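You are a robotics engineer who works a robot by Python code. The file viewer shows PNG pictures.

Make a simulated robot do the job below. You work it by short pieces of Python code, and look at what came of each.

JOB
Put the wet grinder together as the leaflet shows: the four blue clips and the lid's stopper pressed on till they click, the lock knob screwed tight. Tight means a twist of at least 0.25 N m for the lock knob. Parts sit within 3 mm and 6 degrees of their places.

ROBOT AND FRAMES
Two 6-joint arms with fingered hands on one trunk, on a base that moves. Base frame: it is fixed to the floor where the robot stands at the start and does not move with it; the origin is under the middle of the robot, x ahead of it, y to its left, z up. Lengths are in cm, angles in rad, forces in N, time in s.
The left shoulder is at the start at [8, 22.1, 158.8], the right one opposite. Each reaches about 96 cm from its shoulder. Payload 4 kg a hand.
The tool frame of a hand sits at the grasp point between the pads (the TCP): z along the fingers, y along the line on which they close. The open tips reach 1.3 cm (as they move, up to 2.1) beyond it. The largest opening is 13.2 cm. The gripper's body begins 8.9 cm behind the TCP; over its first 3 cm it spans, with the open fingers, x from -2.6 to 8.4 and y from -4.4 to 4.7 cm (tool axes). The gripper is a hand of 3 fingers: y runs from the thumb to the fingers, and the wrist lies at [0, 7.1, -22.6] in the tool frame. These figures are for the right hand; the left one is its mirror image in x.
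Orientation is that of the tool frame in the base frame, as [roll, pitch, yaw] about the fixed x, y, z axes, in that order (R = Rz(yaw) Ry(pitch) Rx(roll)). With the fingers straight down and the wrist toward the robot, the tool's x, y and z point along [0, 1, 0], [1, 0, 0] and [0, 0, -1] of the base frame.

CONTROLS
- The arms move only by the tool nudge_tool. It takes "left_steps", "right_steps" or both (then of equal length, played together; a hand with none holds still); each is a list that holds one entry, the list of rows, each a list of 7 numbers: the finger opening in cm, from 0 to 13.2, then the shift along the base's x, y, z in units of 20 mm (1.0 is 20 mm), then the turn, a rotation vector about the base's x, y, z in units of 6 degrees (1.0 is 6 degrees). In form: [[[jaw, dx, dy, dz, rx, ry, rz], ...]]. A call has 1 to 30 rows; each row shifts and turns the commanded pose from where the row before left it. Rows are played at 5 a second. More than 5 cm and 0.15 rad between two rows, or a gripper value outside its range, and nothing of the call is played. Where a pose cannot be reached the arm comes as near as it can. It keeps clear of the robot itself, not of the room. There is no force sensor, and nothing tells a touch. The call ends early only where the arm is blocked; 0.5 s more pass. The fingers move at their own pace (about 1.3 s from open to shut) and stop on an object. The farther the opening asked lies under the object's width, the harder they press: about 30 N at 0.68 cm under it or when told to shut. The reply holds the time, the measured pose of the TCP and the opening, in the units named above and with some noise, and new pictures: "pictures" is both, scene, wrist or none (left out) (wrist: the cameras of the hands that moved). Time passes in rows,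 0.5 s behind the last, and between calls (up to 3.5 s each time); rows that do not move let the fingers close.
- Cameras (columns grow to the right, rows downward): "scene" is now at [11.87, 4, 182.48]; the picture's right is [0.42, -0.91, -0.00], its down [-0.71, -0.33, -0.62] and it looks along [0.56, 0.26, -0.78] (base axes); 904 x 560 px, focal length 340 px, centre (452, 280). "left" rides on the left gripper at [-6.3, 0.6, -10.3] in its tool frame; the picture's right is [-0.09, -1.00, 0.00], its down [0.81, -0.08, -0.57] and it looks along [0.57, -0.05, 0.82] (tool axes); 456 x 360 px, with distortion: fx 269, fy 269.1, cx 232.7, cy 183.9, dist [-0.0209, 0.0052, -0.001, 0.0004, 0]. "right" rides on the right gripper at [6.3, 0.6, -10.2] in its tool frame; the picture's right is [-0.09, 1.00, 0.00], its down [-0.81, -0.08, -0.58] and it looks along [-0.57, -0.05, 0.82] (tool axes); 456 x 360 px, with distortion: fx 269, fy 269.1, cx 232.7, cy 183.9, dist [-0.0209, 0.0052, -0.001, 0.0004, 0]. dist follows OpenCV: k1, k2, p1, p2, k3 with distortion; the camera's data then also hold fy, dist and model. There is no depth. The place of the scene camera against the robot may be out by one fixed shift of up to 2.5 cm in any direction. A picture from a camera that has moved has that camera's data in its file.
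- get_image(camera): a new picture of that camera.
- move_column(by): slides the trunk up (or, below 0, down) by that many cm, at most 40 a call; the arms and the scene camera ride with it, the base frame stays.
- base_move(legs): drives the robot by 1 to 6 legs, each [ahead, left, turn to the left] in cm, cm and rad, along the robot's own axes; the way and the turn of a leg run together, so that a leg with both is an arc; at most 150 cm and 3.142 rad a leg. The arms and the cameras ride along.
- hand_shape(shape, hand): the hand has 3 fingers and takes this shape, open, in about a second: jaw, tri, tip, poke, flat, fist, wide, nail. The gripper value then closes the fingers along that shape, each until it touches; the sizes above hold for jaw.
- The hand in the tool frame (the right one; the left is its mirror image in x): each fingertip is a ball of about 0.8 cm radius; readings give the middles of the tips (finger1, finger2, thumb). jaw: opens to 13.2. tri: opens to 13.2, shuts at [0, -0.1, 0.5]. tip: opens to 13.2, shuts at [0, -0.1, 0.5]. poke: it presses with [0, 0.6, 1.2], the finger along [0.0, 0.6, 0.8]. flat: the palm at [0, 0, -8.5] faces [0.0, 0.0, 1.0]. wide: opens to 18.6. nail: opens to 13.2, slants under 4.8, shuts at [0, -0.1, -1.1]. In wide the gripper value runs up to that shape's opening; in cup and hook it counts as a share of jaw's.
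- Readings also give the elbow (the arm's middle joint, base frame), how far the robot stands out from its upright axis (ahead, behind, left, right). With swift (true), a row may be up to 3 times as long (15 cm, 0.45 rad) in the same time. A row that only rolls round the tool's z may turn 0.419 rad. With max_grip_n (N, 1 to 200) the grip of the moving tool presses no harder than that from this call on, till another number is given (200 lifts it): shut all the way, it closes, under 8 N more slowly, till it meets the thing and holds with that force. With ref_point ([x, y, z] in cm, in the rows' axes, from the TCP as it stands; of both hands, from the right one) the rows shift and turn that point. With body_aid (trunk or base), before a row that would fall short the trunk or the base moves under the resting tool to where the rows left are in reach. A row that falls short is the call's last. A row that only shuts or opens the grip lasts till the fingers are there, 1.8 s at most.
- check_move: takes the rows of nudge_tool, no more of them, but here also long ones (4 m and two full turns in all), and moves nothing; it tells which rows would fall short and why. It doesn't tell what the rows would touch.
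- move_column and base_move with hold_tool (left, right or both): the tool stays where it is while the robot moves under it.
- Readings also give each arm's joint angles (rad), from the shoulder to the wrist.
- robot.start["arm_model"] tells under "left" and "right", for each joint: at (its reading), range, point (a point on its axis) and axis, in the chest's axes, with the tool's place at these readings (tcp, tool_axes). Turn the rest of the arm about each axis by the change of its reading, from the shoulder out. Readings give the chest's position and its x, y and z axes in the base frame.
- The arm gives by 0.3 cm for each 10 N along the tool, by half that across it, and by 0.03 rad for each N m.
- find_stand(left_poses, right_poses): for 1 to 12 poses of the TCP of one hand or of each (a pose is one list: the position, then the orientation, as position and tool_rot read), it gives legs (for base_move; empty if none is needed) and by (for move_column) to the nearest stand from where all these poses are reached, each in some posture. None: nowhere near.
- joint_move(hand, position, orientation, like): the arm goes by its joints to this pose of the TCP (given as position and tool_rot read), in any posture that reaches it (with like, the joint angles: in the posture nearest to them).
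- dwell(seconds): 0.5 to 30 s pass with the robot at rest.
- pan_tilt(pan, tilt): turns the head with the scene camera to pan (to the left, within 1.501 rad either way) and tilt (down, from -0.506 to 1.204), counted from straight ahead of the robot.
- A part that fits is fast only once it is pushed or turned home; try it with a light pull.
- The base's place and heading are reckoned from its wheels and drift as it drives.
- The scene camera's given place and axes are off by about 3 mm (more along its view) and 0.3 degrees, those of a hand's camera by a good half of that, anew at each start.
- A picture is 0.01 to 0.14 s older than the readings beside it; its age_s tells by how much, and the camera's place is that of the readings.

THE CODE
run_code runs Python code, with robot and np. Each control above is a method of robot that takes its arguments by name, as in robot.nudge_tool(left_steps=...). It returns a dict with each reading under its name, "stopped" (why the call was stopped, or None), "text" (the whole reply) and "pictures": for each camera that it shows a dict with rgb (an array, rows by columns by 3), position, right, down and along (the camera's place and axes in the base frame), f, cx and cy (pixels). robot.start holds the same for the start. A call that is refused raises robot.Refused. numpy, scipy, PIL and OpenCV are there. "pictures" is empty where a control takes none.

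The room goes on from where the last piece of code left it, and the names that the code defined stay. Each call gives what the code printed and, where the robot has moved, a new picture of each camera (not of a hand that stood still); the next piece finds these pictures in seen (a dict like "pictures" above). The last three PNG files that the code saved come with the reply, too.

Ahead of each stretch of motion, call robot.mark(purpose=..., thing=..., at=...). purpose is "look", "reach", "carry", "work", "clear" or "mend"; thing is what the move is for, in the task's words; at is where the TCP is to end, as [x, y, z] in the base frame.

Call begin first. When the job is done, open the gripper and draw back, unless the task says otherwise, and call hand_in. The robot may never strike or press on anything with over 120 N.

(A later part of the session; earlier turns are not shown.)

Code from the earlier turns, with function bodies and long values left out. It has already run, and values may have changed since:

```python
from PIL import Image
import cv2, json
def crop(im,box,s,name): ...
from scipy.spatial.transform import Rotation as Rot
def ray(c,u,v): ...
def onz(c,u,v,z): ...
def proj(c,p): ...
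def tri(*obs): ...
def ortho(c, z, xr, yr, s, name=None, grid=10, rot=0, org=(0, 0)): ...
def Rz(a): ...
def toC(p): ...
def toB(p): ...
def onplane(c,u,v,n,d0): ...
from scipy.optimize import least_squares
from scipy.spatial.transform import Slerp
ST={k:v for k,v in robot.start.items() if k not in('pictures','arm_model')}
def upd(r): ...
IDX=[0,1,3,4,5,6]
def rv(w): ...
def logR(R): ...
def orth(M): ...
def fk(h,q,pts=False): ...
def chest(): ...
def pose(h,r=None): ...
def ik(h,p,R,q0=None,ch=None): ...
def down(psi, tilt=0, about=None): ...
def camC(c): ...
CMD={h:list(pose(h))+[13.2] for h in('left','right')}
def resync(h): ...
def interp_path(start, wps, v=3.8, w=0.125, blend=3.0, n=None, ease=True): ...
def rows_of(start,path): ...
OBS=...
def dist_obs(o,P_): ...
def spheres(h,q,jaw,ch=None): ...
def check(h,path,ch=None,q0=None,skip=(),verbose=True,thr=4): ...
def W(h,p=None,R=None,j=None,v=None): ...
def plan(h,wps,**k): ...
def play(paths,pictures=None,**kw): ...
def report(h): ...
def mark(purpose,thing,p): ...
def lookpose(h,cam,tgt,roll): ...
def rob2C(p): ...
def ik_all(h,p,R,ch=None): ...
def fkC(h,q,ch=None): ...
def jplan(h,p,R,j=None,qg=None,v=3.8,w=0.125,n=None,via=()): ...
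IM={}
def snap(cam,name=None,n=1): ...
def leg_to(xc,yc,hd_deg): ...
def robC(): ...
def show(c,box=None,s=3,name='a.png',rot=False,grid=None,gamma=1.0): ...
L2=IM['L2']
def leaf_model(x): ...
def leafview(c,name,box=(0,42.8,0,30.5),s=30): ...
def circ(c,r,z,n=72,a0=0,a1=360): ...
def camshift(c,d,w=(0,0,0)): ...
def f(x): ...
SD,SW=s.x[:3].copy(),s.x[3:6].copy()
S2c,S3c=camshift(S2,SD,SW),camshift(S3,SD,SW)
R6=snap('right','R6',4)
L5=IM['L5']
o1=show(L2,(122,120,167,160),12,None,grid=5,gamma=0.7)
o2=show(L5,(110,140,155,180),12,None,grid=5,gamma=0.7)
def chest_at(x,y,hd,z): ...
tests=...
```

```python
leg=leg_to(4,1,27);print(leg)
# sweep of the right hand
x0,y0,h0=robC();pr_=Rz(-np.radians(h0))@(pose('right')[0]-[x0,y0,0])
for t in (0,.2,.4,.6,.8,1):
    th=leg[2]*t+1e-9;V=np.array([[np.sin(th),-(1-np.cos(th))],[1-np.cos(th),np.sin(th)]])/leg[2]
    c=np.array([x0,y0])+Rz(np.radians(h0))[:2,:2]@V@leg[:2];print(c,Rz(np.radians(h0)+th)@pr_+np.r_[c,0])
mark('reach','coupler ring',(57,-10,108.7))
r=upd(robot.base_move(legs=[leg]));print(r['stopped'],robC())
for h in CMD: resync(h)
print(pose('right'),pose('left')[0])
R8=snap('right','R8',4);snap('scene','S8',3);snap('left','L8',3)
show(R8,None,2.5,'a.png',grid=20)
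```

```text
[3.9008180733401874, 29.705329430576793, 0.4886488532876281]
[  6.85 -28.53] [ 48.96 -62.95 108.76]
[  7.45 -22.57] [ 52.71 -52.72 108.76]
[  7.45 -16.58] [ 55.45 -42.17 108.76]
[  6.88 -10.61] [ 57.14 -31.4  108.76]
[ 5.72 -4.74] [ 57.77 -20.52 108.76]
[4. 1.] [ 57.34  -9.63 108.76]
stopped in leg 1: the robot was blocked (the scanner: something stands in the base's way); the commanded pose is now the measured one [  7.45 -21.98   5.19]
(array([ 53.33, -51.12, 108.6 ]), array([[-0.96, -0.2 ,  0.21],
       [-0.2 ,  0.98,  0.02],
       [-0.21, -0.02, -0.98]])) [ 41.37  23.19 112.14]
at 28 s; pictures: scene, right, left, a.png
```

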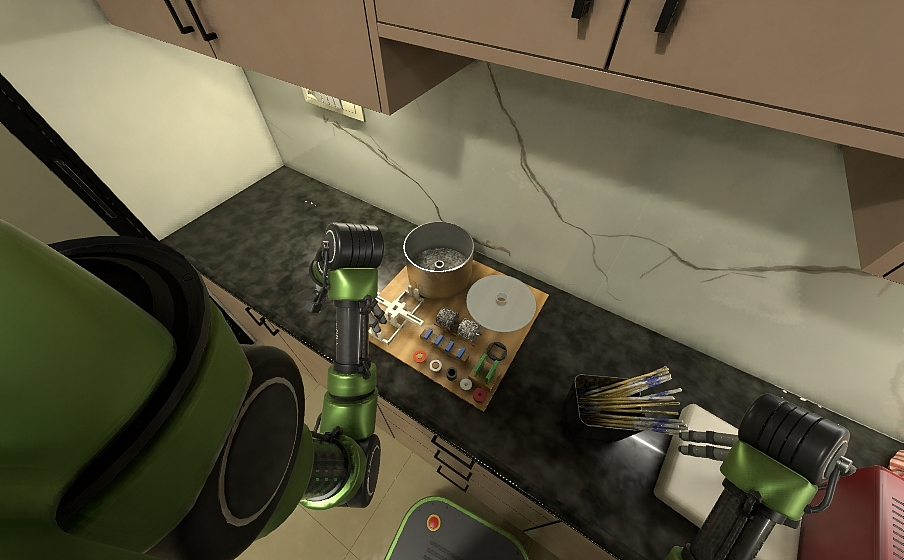

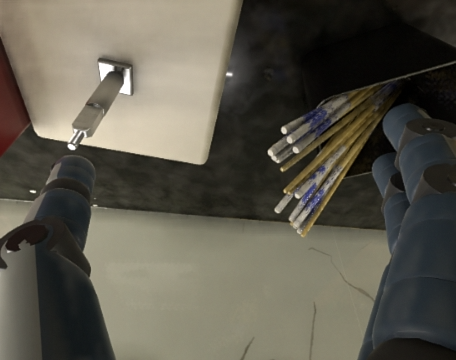

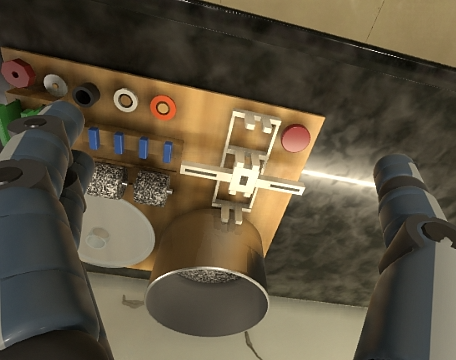

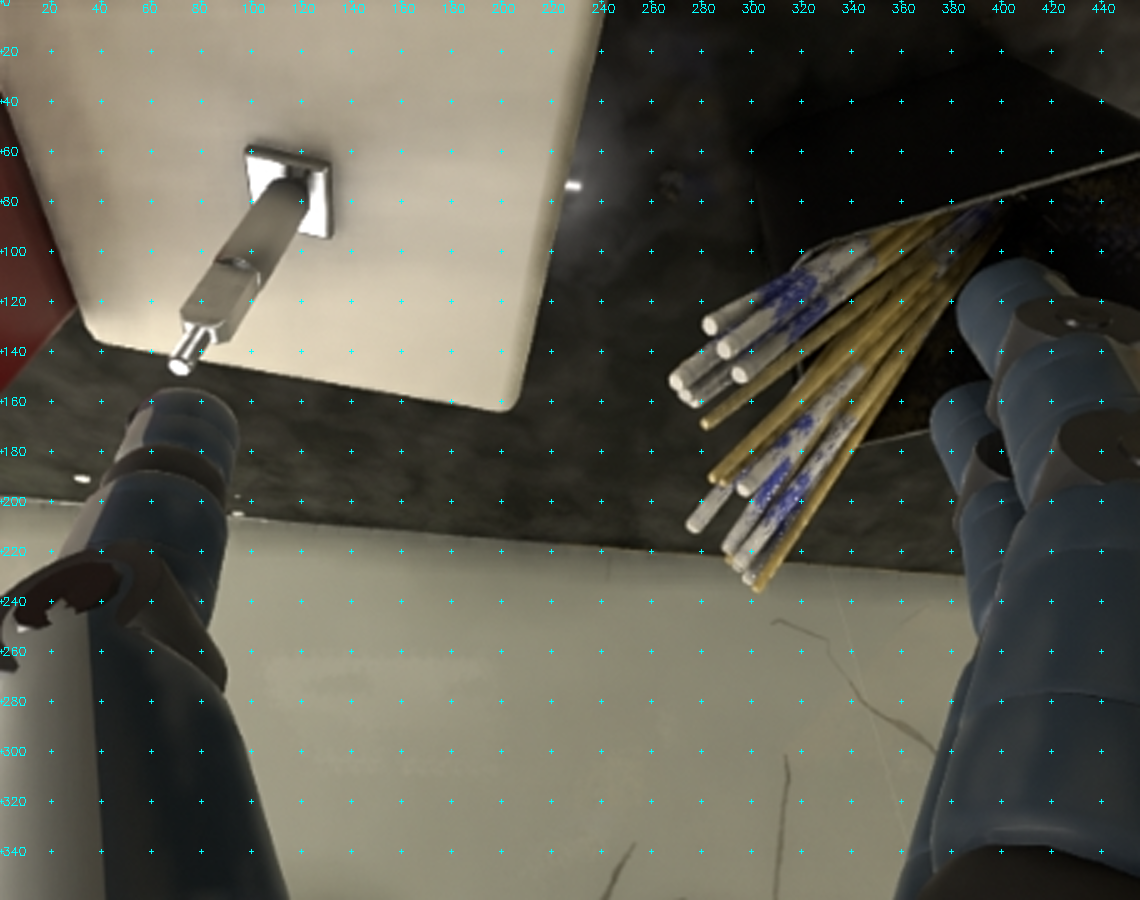

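```python
print(r['text'])
S8=IM['S8'];S5=IM['S5']
o1=show(S8,(380,410,560,560),4,None,grid=20,gamma=0.7);o2=show(S5,(380,410,560,560),4,None,grid=20,gamma=0.7)
Image.fromarray(np.hstack([o1,o2])).save('a.png')
show(IM['R3'],(100,0,456,100),3,'b.png',gamma=0.6)
```

```text
clock: 28.5
left_position: [8.75, 46.61, 112.14]
left_tool_rot: [3.14, 0.001, 0.972]
left_gripper_width: 13.2
left_shape: jaw
left_fingertips: [[-1.18, 7.31, 0.48], [1.14, 7.38, 0.6], [-0.04, -7.46, 0.47]]
left_joint angles: [0.391, 0.03, 0.0, 2.321, -0.695, -1.944, -2.353]
left_elbow: [8.69, 15.95, 113.41]
right_position: [73.43, 8.12, 108.6]
right_tool_rot: [-3.12, 0.207, -2.064]
right_gripper_width: 13.2
right_shape: tip
right_fingertips: [[1.13, 7.44, 0.48], [-1.2, 7.42, 0.47], [0.02, -7.56, 0.41]]
right_joint angles: [0.161, -0.103, 0.0, 2.323, -0.649, -1.756, -2.039]
right_elbow: [44.01, -14.13, 113.0]
trunk travel left (down, up): [-76.0, 8.0]
robot x, y, heading: [21.64, -8.38, 0.965]
stands out: [44.7, 29.0, 50.0, 42.5]
chest position: [21.53, -7.7, 150.83]
chest axes: [[0.5679, 0.8231, -0.0015], [-0.8231, 0.5679, -0.0002], [0.0007, 0.0014, 1.0]]
head pan, tilt: [0.436, 0.899]
stopped in leg 1: the robot was blocked (the scanner: something stands in the base's way); the commanded pose is now the measured one
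at 28 s; pictures: a.png, b.png
```

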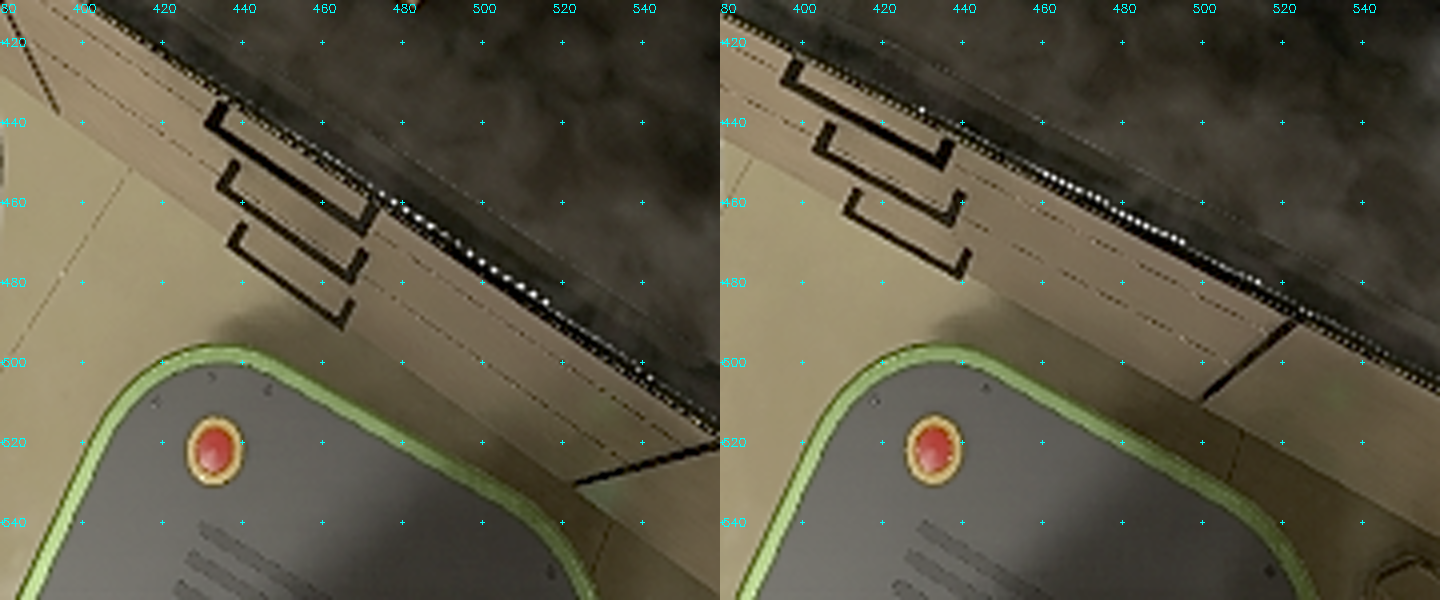

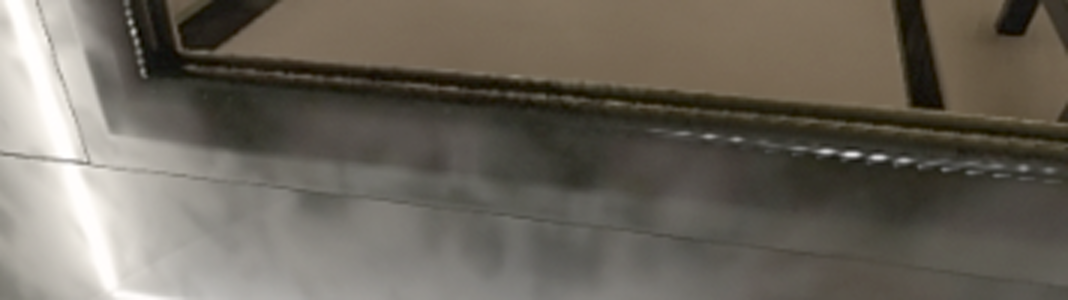

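```python
def scal(c,hd): # corrected scene camera, robot heading hd (deg, counter frame)
    Rr=Rz(np.radians(hd+1.0));return camshift(c,Rr@SD,Rr@SW)
S8c=scal(S8,5.19);S5c=scal(S5,-1)
for n,a,b in [('h1L',(431,440),(395,430)),('h1R',(470,467.5),(435,451.5)),('h2L',(434,456),(403,447)),('h3L',(436.5,470),(410,462.5)),('h3R',(464.5,491.5),(439.5,479)),('cabbottom',(523,530.5),(500,509))]:
    print(n,tri((S8c,*a),(S5c,*b)))
for z in (22,27): print(z,[onz(S8c,u,v,z) for u,v in [(402,520),(420,499),(435,495.5),(447,498),(480,517),(512,535),(523,549)]])
print([onz(S8c,u,v,80.7) for u,v in [(400,412),(540,505)]])
print('tip',tri((R6,225,192.3),(R8,72,146)),'bossFL',tri((R6,242.5,110.2),(R8,131.7,67)),'BL',tri((R6,239,133.3),(R8,131.7,94.5)))
```

```text
h1L (array([35.13,  1.2 , 72.06]), [0.06, 0.06])
h1R (array([ 35.1 , -11.14,  70.24]), [0.01, 0.01])
h2L (array([34.89,  0.92, 53.17]), [0.05, 0.05])
h3L (array([34.72,  0.84, 29.11]), [0.12, 0.12])
h3R (array([ 34.59, -11.41,  26.31]), [0.05, 0.05])
cabbottom (array([ 36.42, -36.1 ,  14.23]), [0.17, 0.17])
22 [array([15.77,  3.8 , 22.  ]), array([24.42,  1.81, 22.  ]), array([28.23, -2.41, 22.  ]), array([29.86, -6.69, 22.  ]), array([ 31.01, -20.04,  22.  ]), array([ 32.17, -32.23,  22.  ]), array([ 30.57, -37.14,  22.  ])]
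27 [array([15.84,  3.17, 27.  ]), array([24.21,  1.24, 27.  ]), array([27.89, -2.83, 27.  ]), array([29.47, -6.98, 27.  ]), array([ 30.58, -19.88,  27.  ]), array([ 31.7 , -31.67,  27.  ]), array([ 30.15, -36.42,  27.  ])]
[array([35.28, 10.51, 80.7 ]), array([ 34.88, -28.79,  80.7 ])]
tip (array([ 60.28, -63.54, 100.26]), [0.04, 0.04]) bossFL (array([ 58.89, -61.58,  88.03]), [0.04, 0.04]) BL (array([ 61.98, -61.97,  88.52]), [0.06, 0.06])
at 28 s; pictures: none, as the robot has not moved
```

```python
def leg_between(a,b):
    d=(Rz(-np.radians(a[2]))@np.array([b[0]-a[0],b[1]-a[1],0]))[:2];th=np.radians(b[2]-a[2])
    if abs(th)>1e-4:
        V=np.array([[np.sin(th),-(1-np.cos(th))],[1-np.cos(th),np.sin(th)]])/th;d=np.linalg.solve(V,d)
    return [float(d[0]),float(d[1]),float(th)]
a=robC();b=np.array([2.0,-15,8]);c=np.array([2.0,-1.5,35])
mark('reach','coupler ring',(56,-5,108.7))
r=upd(robot.base_move(legs=[leg_between(a,b),leg_between(b,c)]));print(r['stopped'],robC())
for h in CMD: resync(h)
print(pose('right'),pose('left')[0])
R9=snap('right','R9',4);snap('scene','S9',3)
show(R9,None,2.5,'a.png',grid=20)
```

```text
None [ 2.43 -0.98 34.58]
(array([ 56.45,  -5.07, 108.72]), array([[-0.75, -0.64,  0.17],
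       [-0.63,  0.76,  0.12],
       [-0.21, -0.02, -0.98]])) [ 10.07  54.3  112.14]
at 32 s; pictures: scene, right, left, a.png
```

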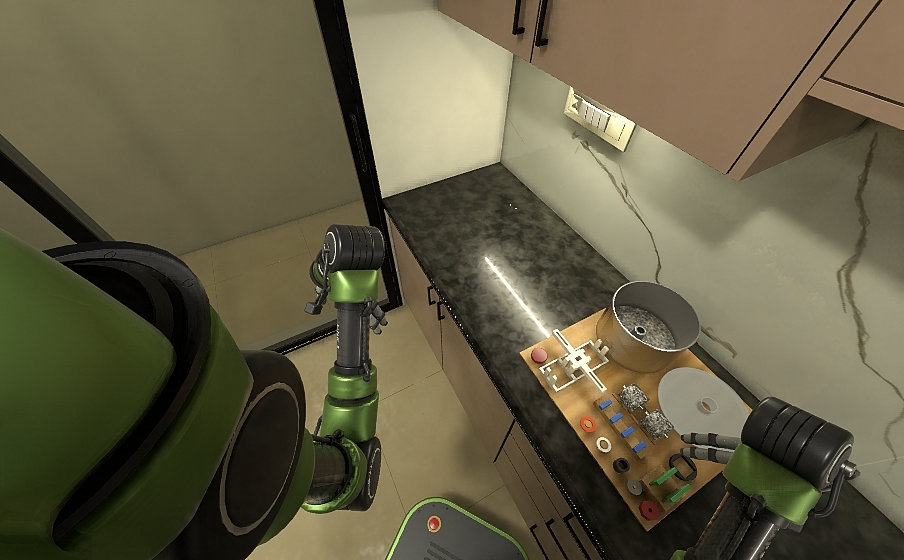

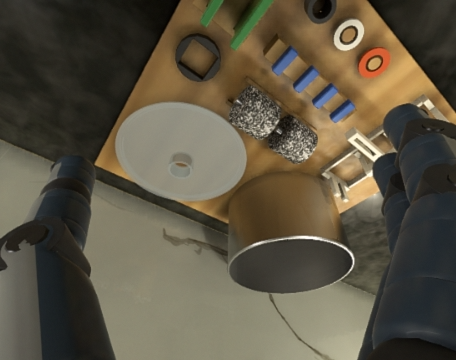

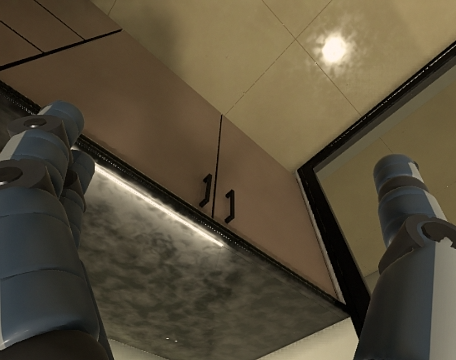

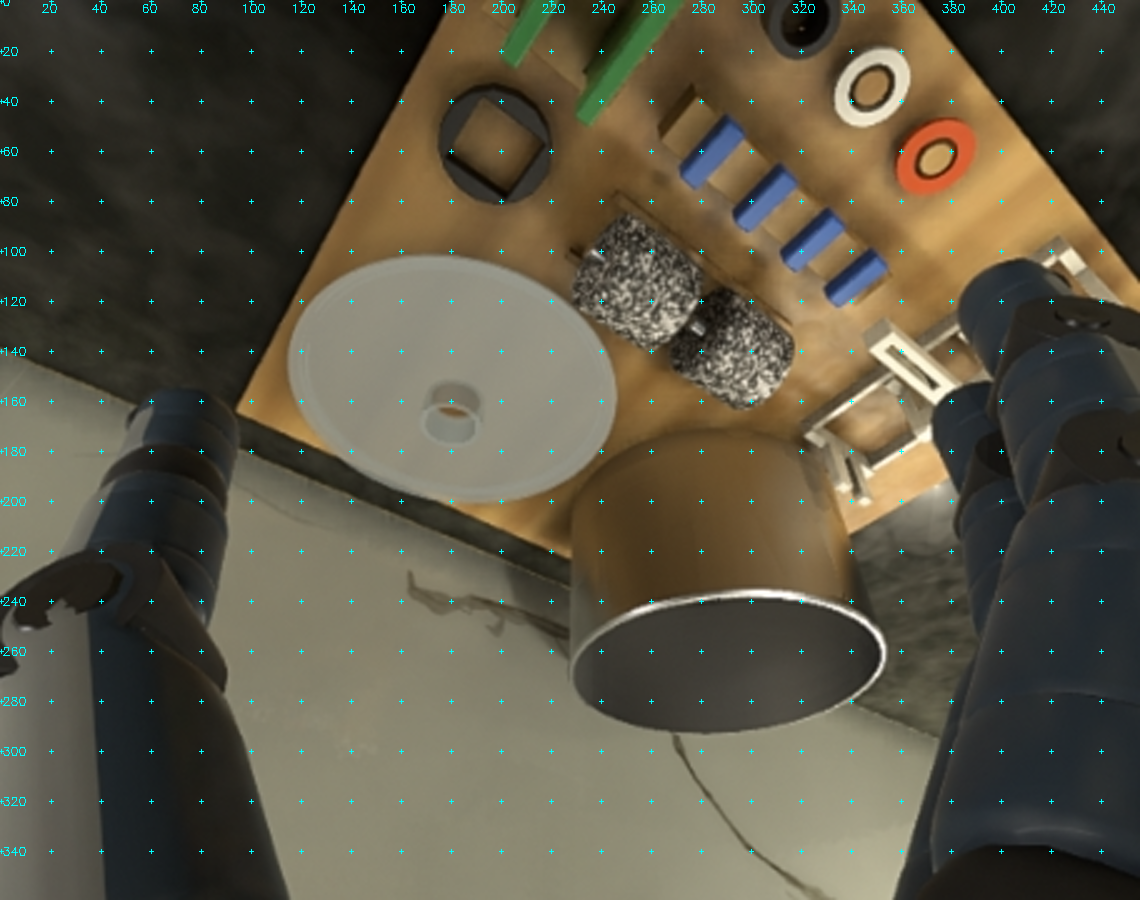

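```python
mark('look','grinder and parts (head only)',pose('right')[0])
r=upd(robot.pan_tilt(pan=-0.98,tilt=0.95))
snap('scene','S10',3)
known=dict(orange=((50.29,14.66,83.03),(373.7,62)),white=((50.16,9.21,83.36),(348.3,34.5)),ring=((63.42,-3.62,82.7),(197.3,57.7)),c2=((90.67,-8.99,81.9),(93.5,164)),neck=((79.41,3.17,85.07),(179.7,169)))
for k,(p,uv) in known.items(): print(k,onz(R9,*uv,p[2])-p)
show(R9,(160,20,240,100),10,'a.png',grid=5,gamma=0.7)
```

```text
orange [ 0.91 -1.57  0.  ]
white [ 0.83 -1.59  0.  ]
ring [ 0.34 -1.81  0.  ]
c2 [ 0.7  -2.52  0.  ]
neck [ 1.03 -2.29  0.  ]
at 34 s; pictures: scene, a.png
```

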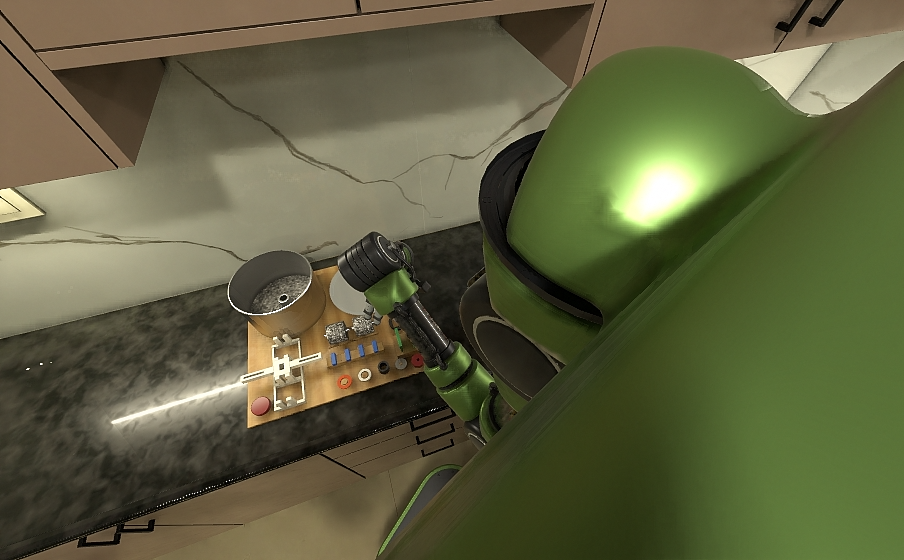

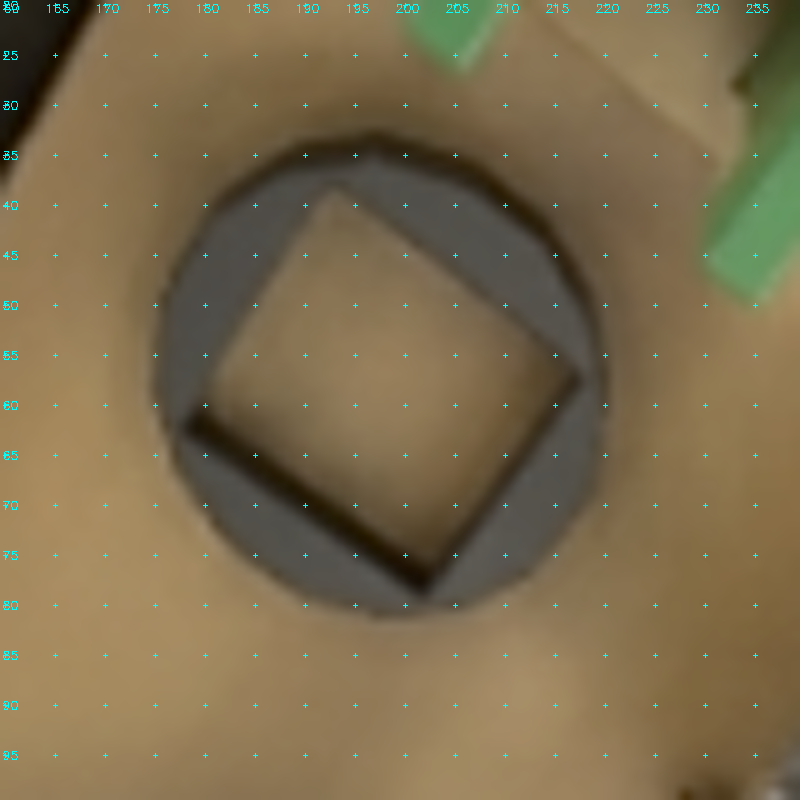

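```python
def drift(p):
    p=np.array(p,float);return Rz(np.radians(-1.3))@(p-[63.4,-3.6,0])+[63.9,-5.4,0]
OBS.update({'cup':('box',(53,-48.5,82),(72.5,-26,103)),'motor':('box',(49,-90,80),(72.5,-76.5,100.5)),'drum':('cyl',drift((79.5,26.3,0))[:2],11,82,96.3),
 'shaft':('cyl',(60.5,-65.4),1,82,99.3),'gbase':('box',(48,-77,80),(73,-53,86)),'cabR':('box',(62,-170,142),(96,-45,250)),'cabL':('box',(61,-46,153),(96,120,250))})
def go(wps,h='right',skip=(),minclr=1.5,kw={},**k):
    pth=plan(h,wps,**k);Q,e,wst=check(h,pth,skip=skip)
    assert e<0.1,'ik';assert all(v[0]>minclr for v in wst.values()),'clearance'
    return play({h:pth},**kw)
def Wr(p=None,R=None,j=None,v=None): return W('right',p,R,j,v)
ring=np.array([63.8,-5.4,82.7])
mark('reach','coupler ring',(63.8,-5.4,83.2))
r=go([Wr((63.8,-5.4,92),down(87.7),7.2)],v=3.0)
print(ST['right_fingertips'])
R10=snap('right','R10',4)
show(R10,None,2.6,'a.png',grid=20,gamma=0.8)
```

```text
right rows 9 ikerr 0.00@0 margins [1.64 1.06 0.28 2.13 0.1  0.99] maxdq 0.15 qend [ 0.23  0.21  1.45 -0.68 -1.91 -1.32] {}
right at [63.7  -5.31 91.88] err [-0.1   0.09 -0.12] rot [-0.03  0.12  0.19] jaw 6.92 t 36.1
[[1.25, 4.38, 0.5], [-1.15, 4.29, 0.47], [0.11, -4.47, 0.42]]
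at 36 s; pictures: scene, right, a.png
```

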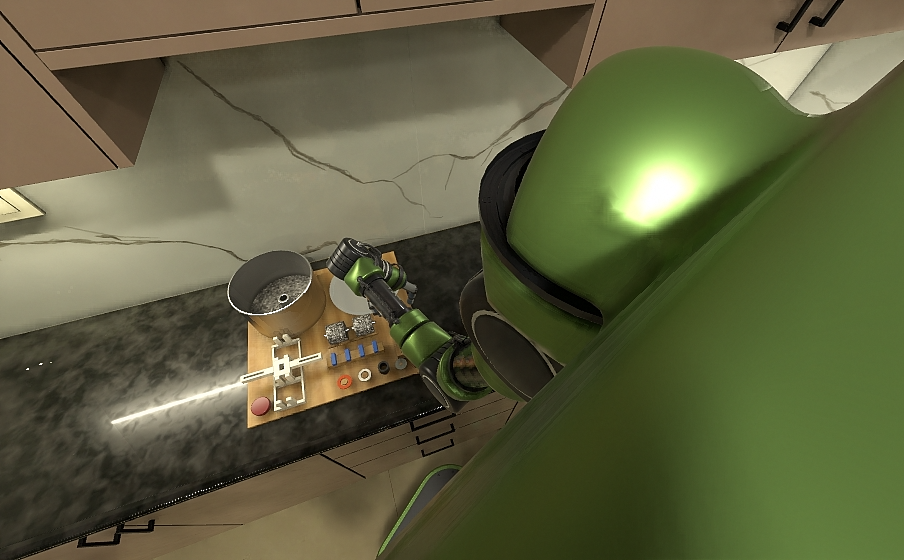

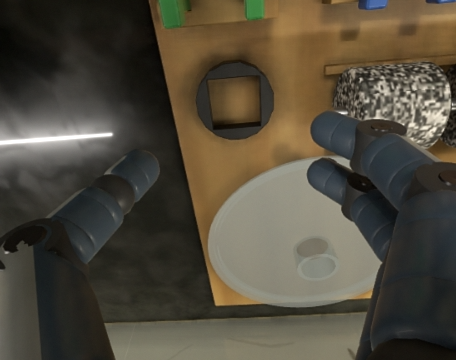

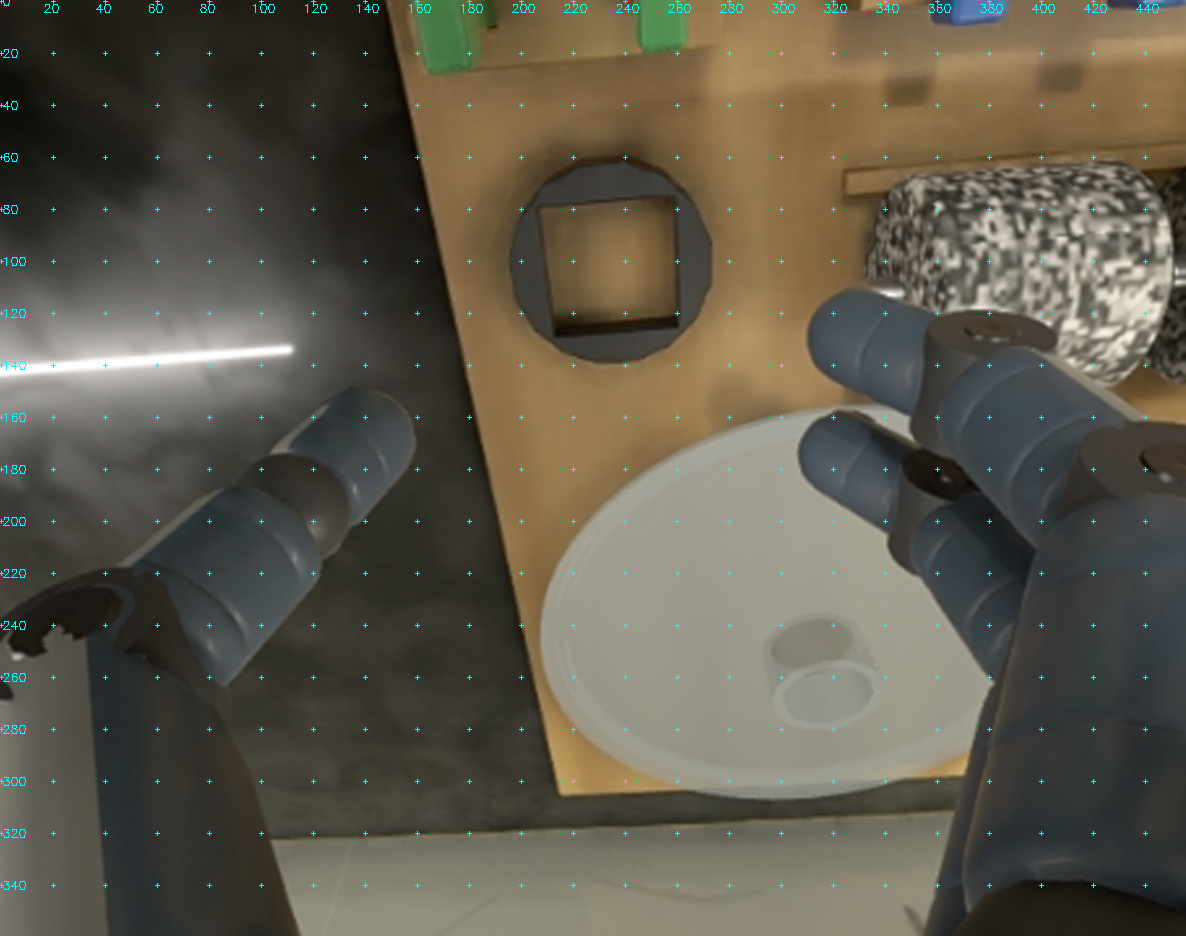

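```python
def snap(cam,name=None,n=1):
    ims=[];cs=[];ps=[]
    for i in range(n):
        r=upd(robot.get_image(camera=cam));c=r['pictures'][cam];ims.append(c['rgb'].astype(np.float32));cs.append(camC(c))
        if cam!='scene': ps.append(pose(cam))
    c=dict(cs[-1]);c['rgb']=np.clip(np.mean(ims,0)+0.5,0,255).astype(np.uint8)
    c['position']=np.mean([k['position'] for k in cs],0)
    M=orth(np.mean([[k['right'],k['down'],k['along']] for k in cs],0));c['right'],c['down'],c['along']=M
    if ps:
        c['tp']=np.mean([p[0] for p in ps],0);c['tR']=orth(np.mean([p[1] for p in ps],0));c['tips']=np.array(ST[cam+'_fingertips'])
        c['sd']=np.std([p[0] for p in ps],0)
    if name: IM[name]=c
    return c
def camT(c): # camera expressed in the tool frame
    d=dict(c);d['position']=c['tR'].T@(c['position']-c['tp'])
    for k in('right','down','along'): d[k]=c['tR'].T@c[k]
    return d
t0=ST['clock'];R10=snap('right','R10',6);print(t0,ST['clock'],R10['sd'])
T10=camT(R10);print(T10['position'],T10['right'],T10['down'],T10['along'])
def overlay(c,curves,box,s,name='a.png',gamma=0.8,grid=None,pts=()):
    o=np.ascontiguousarray(show(c,box,s,None,gamma=gamma,grid=grid));x0,y0=(box or (0,0))[:2]
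    cols=[(0,255,0),(255,0,255),(0,255,255),(255,255,0),(255,80,0)]
    for i,cv in enumerate(curves):
        uv=(np.atleast_2d(proj(c,cv))-[x0,y0]+0.5)*s-0.5
        cv2.polylines(o,[np.round(uv*16).astype(np.int32)],False,cols[i%5],1,cv2.LINE_AA,4)
    for p in pts:
        uv=(proj(c,p)-[x0,y0]+0.5)*s-0.5;cv2.drawMarker(o,(int(round(uv[0])),int(round(uv[1]))),(255,0,0),0,9,1)
    if name: Image.fromarray(o).save(name)
    return o
def ball(c,p,r=0.8):
    d=np.array(p)-c['position'];L=np.linalg.norm(d);d/=L;a=np.cross(d,[0.3,0.5,0.8]);a/=np.linalg.norm(a);b=np.cross(d,a)
    t=np.linspace(0,2*np.pi,40)[:,None];return p+r*(np.cos(t)*a+np.sin(t)*b)
overlay(T10,[ball(T10,t) for t in R10['tips']],(90,90,380,220),4,'a.png')
show(R10,(185,50,285,150),9,'b.png',grid=5,gamma=0.7)
print('joints',onplane(T10,381,127,(1,0,0),2.1),onplane(T10,448,176,(1,0,0),2.25),onplane(T10,25,232,(1,0,0),1.1))
```

```text
36.1 36.1 [0. 0. 0.]
[  6.25   0.57 -10.33] [-0.09  1.    0.  ] [-0.82 -0.07 -0.57] [-0.57 -0.05  0.82]
joints [ 2.1   5.34 -1.62] [ 2.25  5.43 -4.94] [ 1.1  -6.15 -4.64]
at 36 s; pictures: a.png, b.png
```

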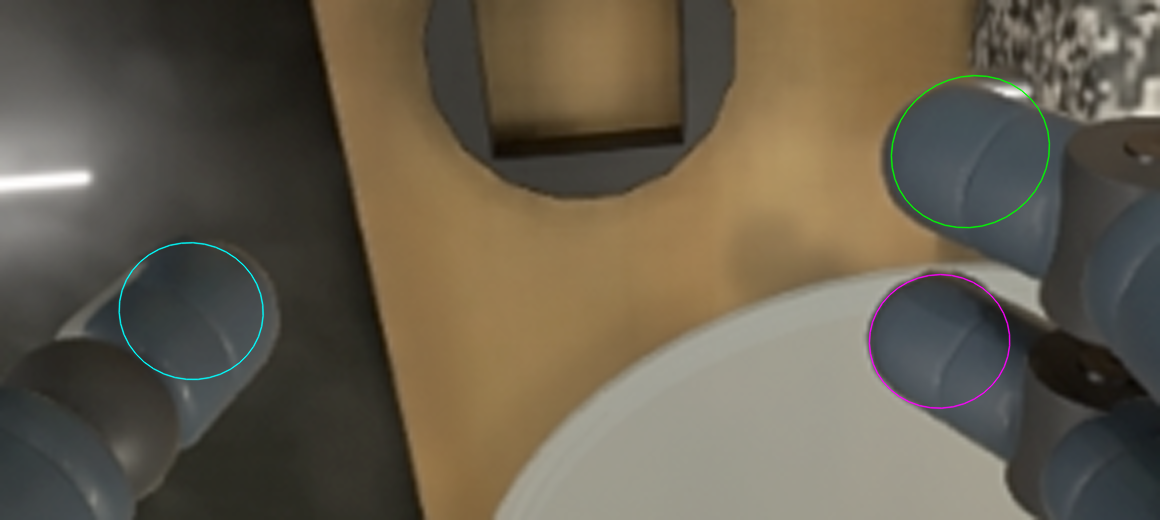

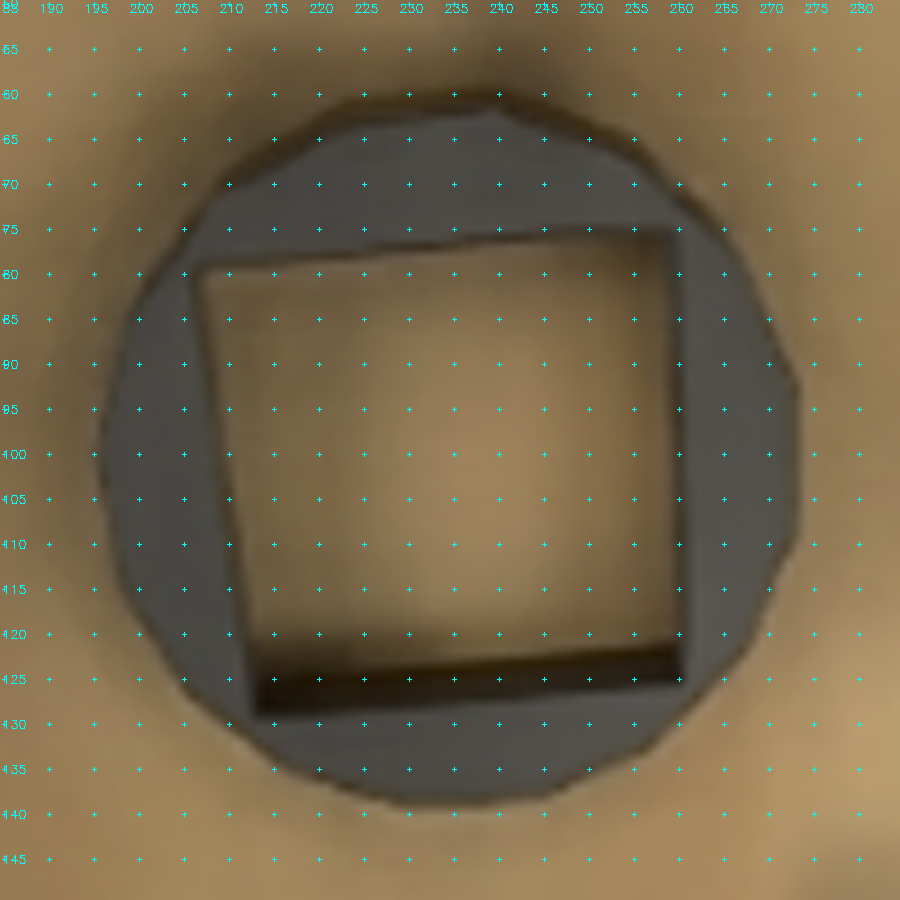

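```python
def sq(c,w,yaw,z,l=None):
    l=w if l is None else l
    P_=np.array([[-l/2,-w/2,0],[-l/2,w/2,0],[l/2,w/2,0],[l/2,-w/2,0],[-l/2,-w/2,0]])@Rz(yaw).T
    return P_+[c[0],c[1],z]
def f(x):
    t=sq(x[:2],x[3],x[4],x[2])[:4];b=sq(x[:2],x[3],x[4],x[2]-x[5])[:4]
    return np.r_[(proj(R10,t)-[(205.8,79),(259.8,75),(260.5,125.4),(212.6,129.4)]).ravel(),(proj(R9,t)-[(192.8,37.8),(218.2,57.3),(202,79.3),(177.4,62.3)]).ravel(),
       proj(R10,(b[2]+b[3])/2)[1]-123.0]
s=least_squares(f,[63.8,-5.4,82.7,3.74,0,0.8]);print(s.x,np.degrees(s.x[4]),s.fun)
rg=s.x
print([np.linalg.norm(onz(R10,u,v,rg[2])[:2]-rg[:2]) for u,v in [(195,100),(273.6,101),(237,139.5),(231,62.4)]])
print('corner',tri((R9,93.5,164),(R10,215,305.3)),'neck',tri((R9,179.7,169),(R10,316.5,266.5)))
print('wiper ends',tri((R9,203,24.5),(R10,172,27)),tri((R9,232.5,47.5),(R10,254.5,18.5)))
```

```text
[63.95 -5.22 82.56  3.76 -0.05  0.94] -2.9044922822076606 [ 0.07  0.53 -0.33  0.17  0.02  0.51 -0.3   0.03  0.64 -0.47  0.53 -0.47  0.43  0.03  0.54 -0.19  0.  ]
[np.float64(2.9129932480754013), np.float64(2.8757176503087445), np.float64(2.8883412148382845), np.float64(2.859216800967055)]
corner (array([ 92.21, -11.53,  81.2 ]), [0.02, 0.02]) neck (array([80.79,  1.02, 84.71]), [0.02, 0.02])
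wiper ends (array([58.21, -7.28, 88.81]), [0.02, 0.02]) (array([58.37, -3.7 , 88.66]), [0.03, 0.03])
at 36 s; pictures: none, as the robot has not moved
```

```python
def grip(j,n=None,h='right',rows=1):
    kw={'max_grip_n':n} if n else {}
    r=upd(robot.nudge_tool(**{h+'_steps':[[[j,0,0,0,0,0,0]]*rows]},**kw));CMD[h][2]=j
    print('grip',ST[h+'_gripper_width'],ST[h+'_fingertips'],r['stopped'],'t',ST['clock']);return r
r=go([Wr((64.0,-5.22,88),down(87.1),6.6),Wr((64.0,-5.22,83.1),down(87.1),6.6,1.6)],v=2.5,skip=('counter',))
R11=snap('right','R11',3);T=camT(R11);print(T['position'])
overlay(R11,[sq(rg[:2],rg[3],rg[4],rg[2]),circ(rg[:2],2.88,rg[2])]+[ball(R11,R11['tp']+R11['tR']@t) for t in R11['tips']],(110,80,400,260),4,'a.png')
```

```text
right rows 8 ikerr 0.00@7 margins [1.64 1.37 1.09 2.19 0.11 1.7 ] maxdq 0.07 qend [ 0.23  0.26  1.13 -0.63 -1.69 -1.13] {}
right at [64.   -5.16 83.11] err [0.   0.06 0.01] rot [-0.32  0.07 -0.07] jaw 6.6 t 38.2
[  6.28   0.59 -10.17]
at 38 s; pictures: scene, right, a.png
```

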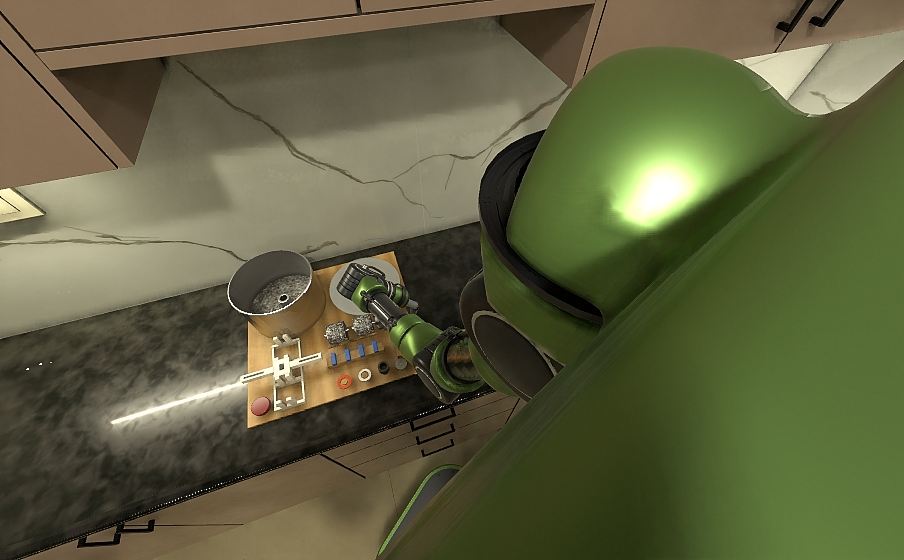

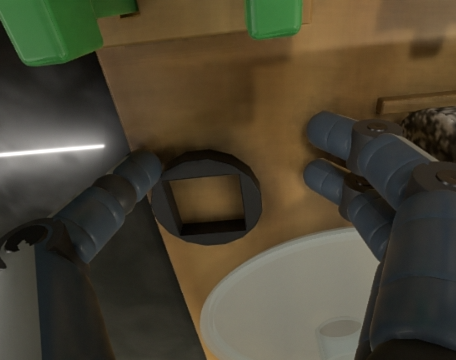

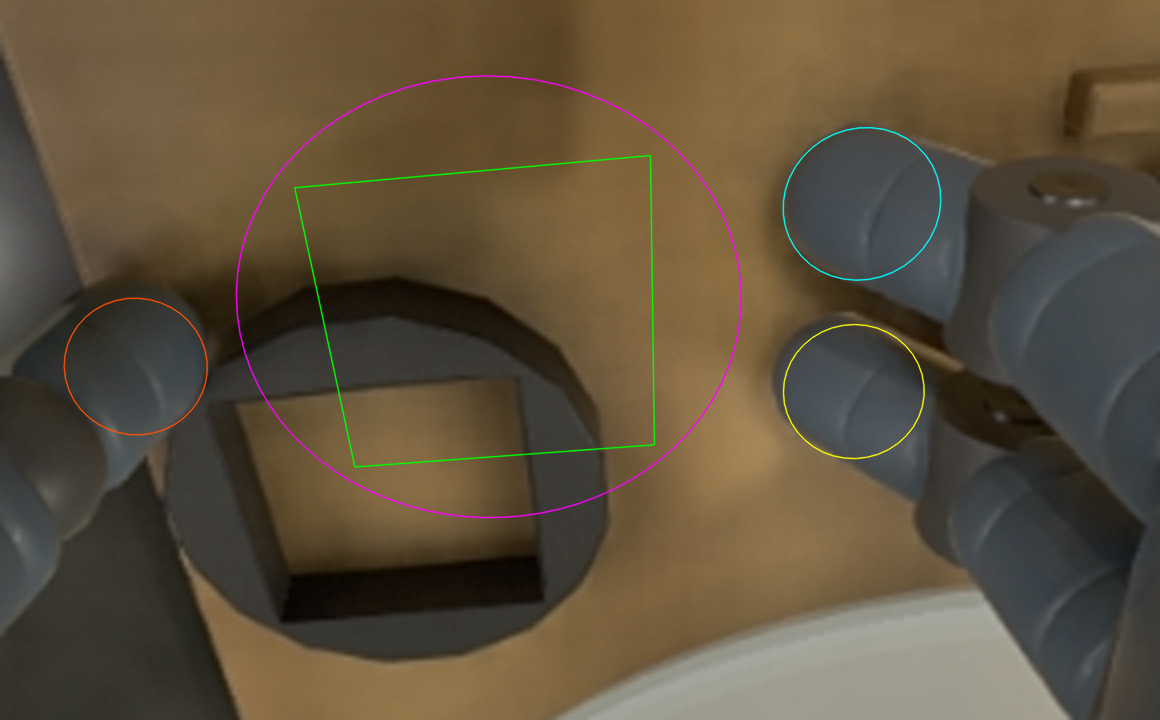

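```python
o1=ortho(R10,81.6,(52,85),(-14,10),24,None,grid=5);o2=ortho(R11,81.6,(52,85),(-14,10),24,None,grid=5)
Image.fromarray(np.hstack([o1,o2])).save('a.png')
S11=snap('scene','S11',3)
o1=show(IM['S10'],(230,240,440,440),3,None);o2=show(S11,(230,240,440,440),3,None)
Image.fromarray(np.hstack([o1,o2])).save('b.png')
print(r['text'])
print(np.array(rows_of([np.array((63.8,-5.4,92)),down(87.7)],interp_path((np.array((63.8,-5.4,92)),down(87.7),7.2),[Wr((64.0,-5.22,88),down(87.1),6.6),Wr((64.0,-5.22,83.1),down(87.1),6.6,1.6)],v=2.5))))
```

```text
clock: 38.2
left_position: [-35.23, 42.6, 112.11]
left_tool_rot: [-3.139, 0.002, 1.477]
left_gripper_width: 13.2
left_shape: jaw
left_fingertips: [[-1.18, 7.31, 0.48], [1.14, 7.38, 0.6], [-0.04, -7.46, 0.47]]
left_joint angles: [0.393, 0.028, 0.0, 2.323, -0.693, -1.944, -2.354]
left_elbow: [-20.57, 15.58, 113.27]
right_position: [45.01, 45.79, 83.11]
right_tool_rot: [-3.136, -0.001, -2.319]
right_gripper_width: 6.6
right_shape: tip
right_fingertips: [[1.18, 4.04, 0.51], [-1.23, 4.18, 0.49], [-0.05, -4.21, 0.46]]
right_joint angles: [0.227, 0.255, 0.0, 1.141, -0.637, -1.698, -1.131]
right_elbow: [29.31, 19.28, 115.35]
right joints allow a turn about the tool's z of: [4.363, -1.745]
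trunk travel left (down, up): [-76.0, 8.0]
robot x, y, heading: [2.31, 1.23, 1.478]
stands out: [58.6, 29.0, 50.0, 44.7]
chest position: [2.26, 1.26, 150.66]
chest axes: [[0.0991, 0.9951, -0.002], [-0.9951, 0.0991, 0.0], [0.0002, 0.002, 1.0]]
head pan, tilt: [-0.979, 0.951]
[[ 7.13 -0.    0.02 -0.24  0.    0.   -0.01]
 [ 6.97 -0.    0.04 -0.56  0.    0.   -0.03]
 [ 6.8  -0.    0.04 -0.79  0.    0.   -0.05]
 [ 6.65 -0.    0.03 -0.93  0.    0.   -0.01]
 [ 6.6  -0.    0.01 -0.81  0.    0.    0.  ]
 [ 6.6   0.    0.   -0.59  0.    0.    0.  ]
 [ 6.6   0.    0.   -0.37  0.    0.    0.  ]
 [ 6.6   0.    0.   -0.16  0.    0.    0.  ]]
at 38 s; pictures: a.png, b.png
```

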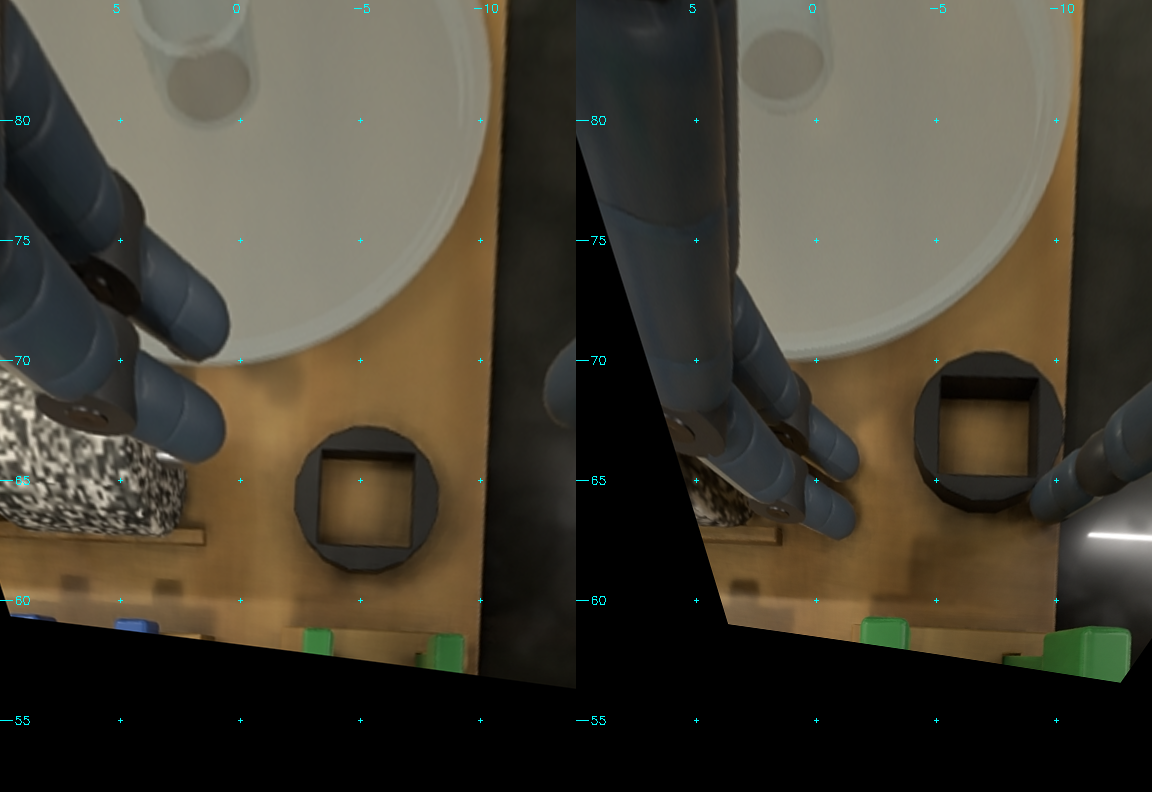

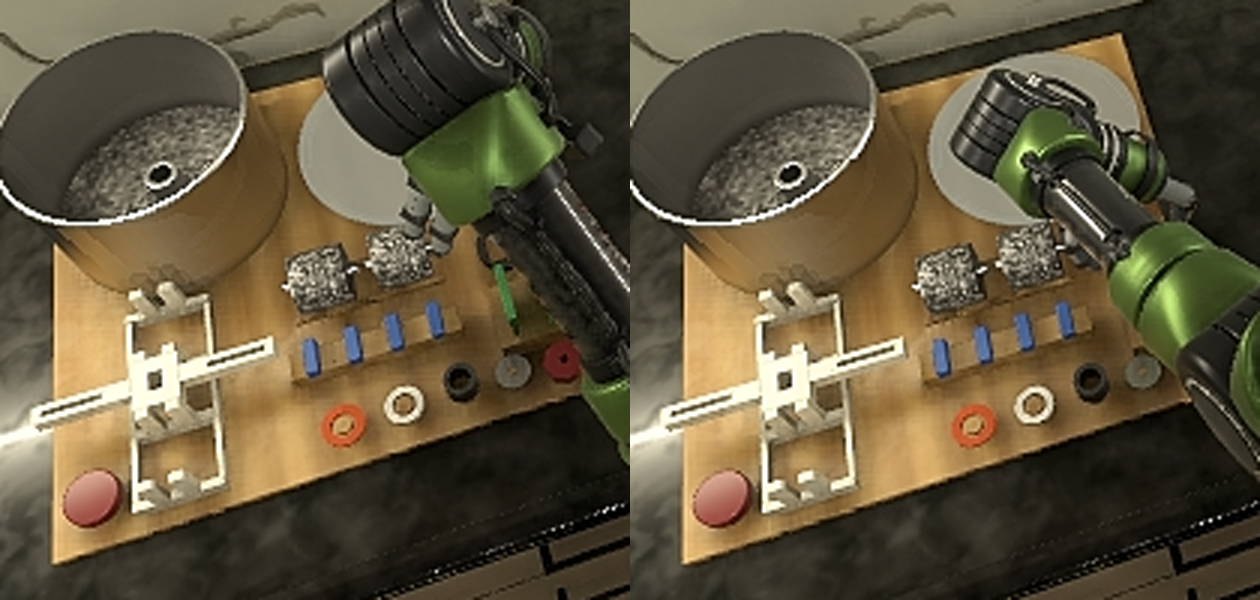

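```python
show(R11,(140,140,275,255),8,'a.png',grid=5,gamma=0.7)
def interp_path(start,wps,v=3.8,w=0.125,blend=3.0,n=None,ease=True):
    K=[start]+list(wps);T=[0]
    for a,b in zip(K[:-1],K[1:]):
        vv=b[3] if len(b)>3 else v
        T.append(T[-1]+max(np.linalg.norm(np.array(b[0])-a[0])/vv,np.linalg.norm(logR(b[1]@a[1].T))/w,1e-3))
    T=np.array(T);sl=Slerp(T,Rot.from_matrix([k[1] for k in K]));PP=np.array([k[0] for k in K],float);J=[k[2] for k in K]
    win=(min(blend,max(T[-1],0.01)) if ease else 0.0)
    N=n or max(1,int(np.ceil(T[-1]+win-0.3)))
    out=[]
    for i in range(1,N+1):
        t=i/N*(T[-1]+win)
        ts=np.clip(t-np.linspace(0,win,9),0,T[-1])
        p=np.array([np.interp(ts,T,PP[:,k]).mean() for k in range(3)])
        seg=min(max(int(np.searchsorted(T,ts.mean()-1e-9)),1),len(K)-1)  # the opening of a waypoint is asked for in one step, as its leg begins
        out.append((p,sl(np.clip(ts.mean(),0,T[-1])).as_matrix(),float(J[seg])))
    return out
```

```text
at 38 s; pictures: a.png
```

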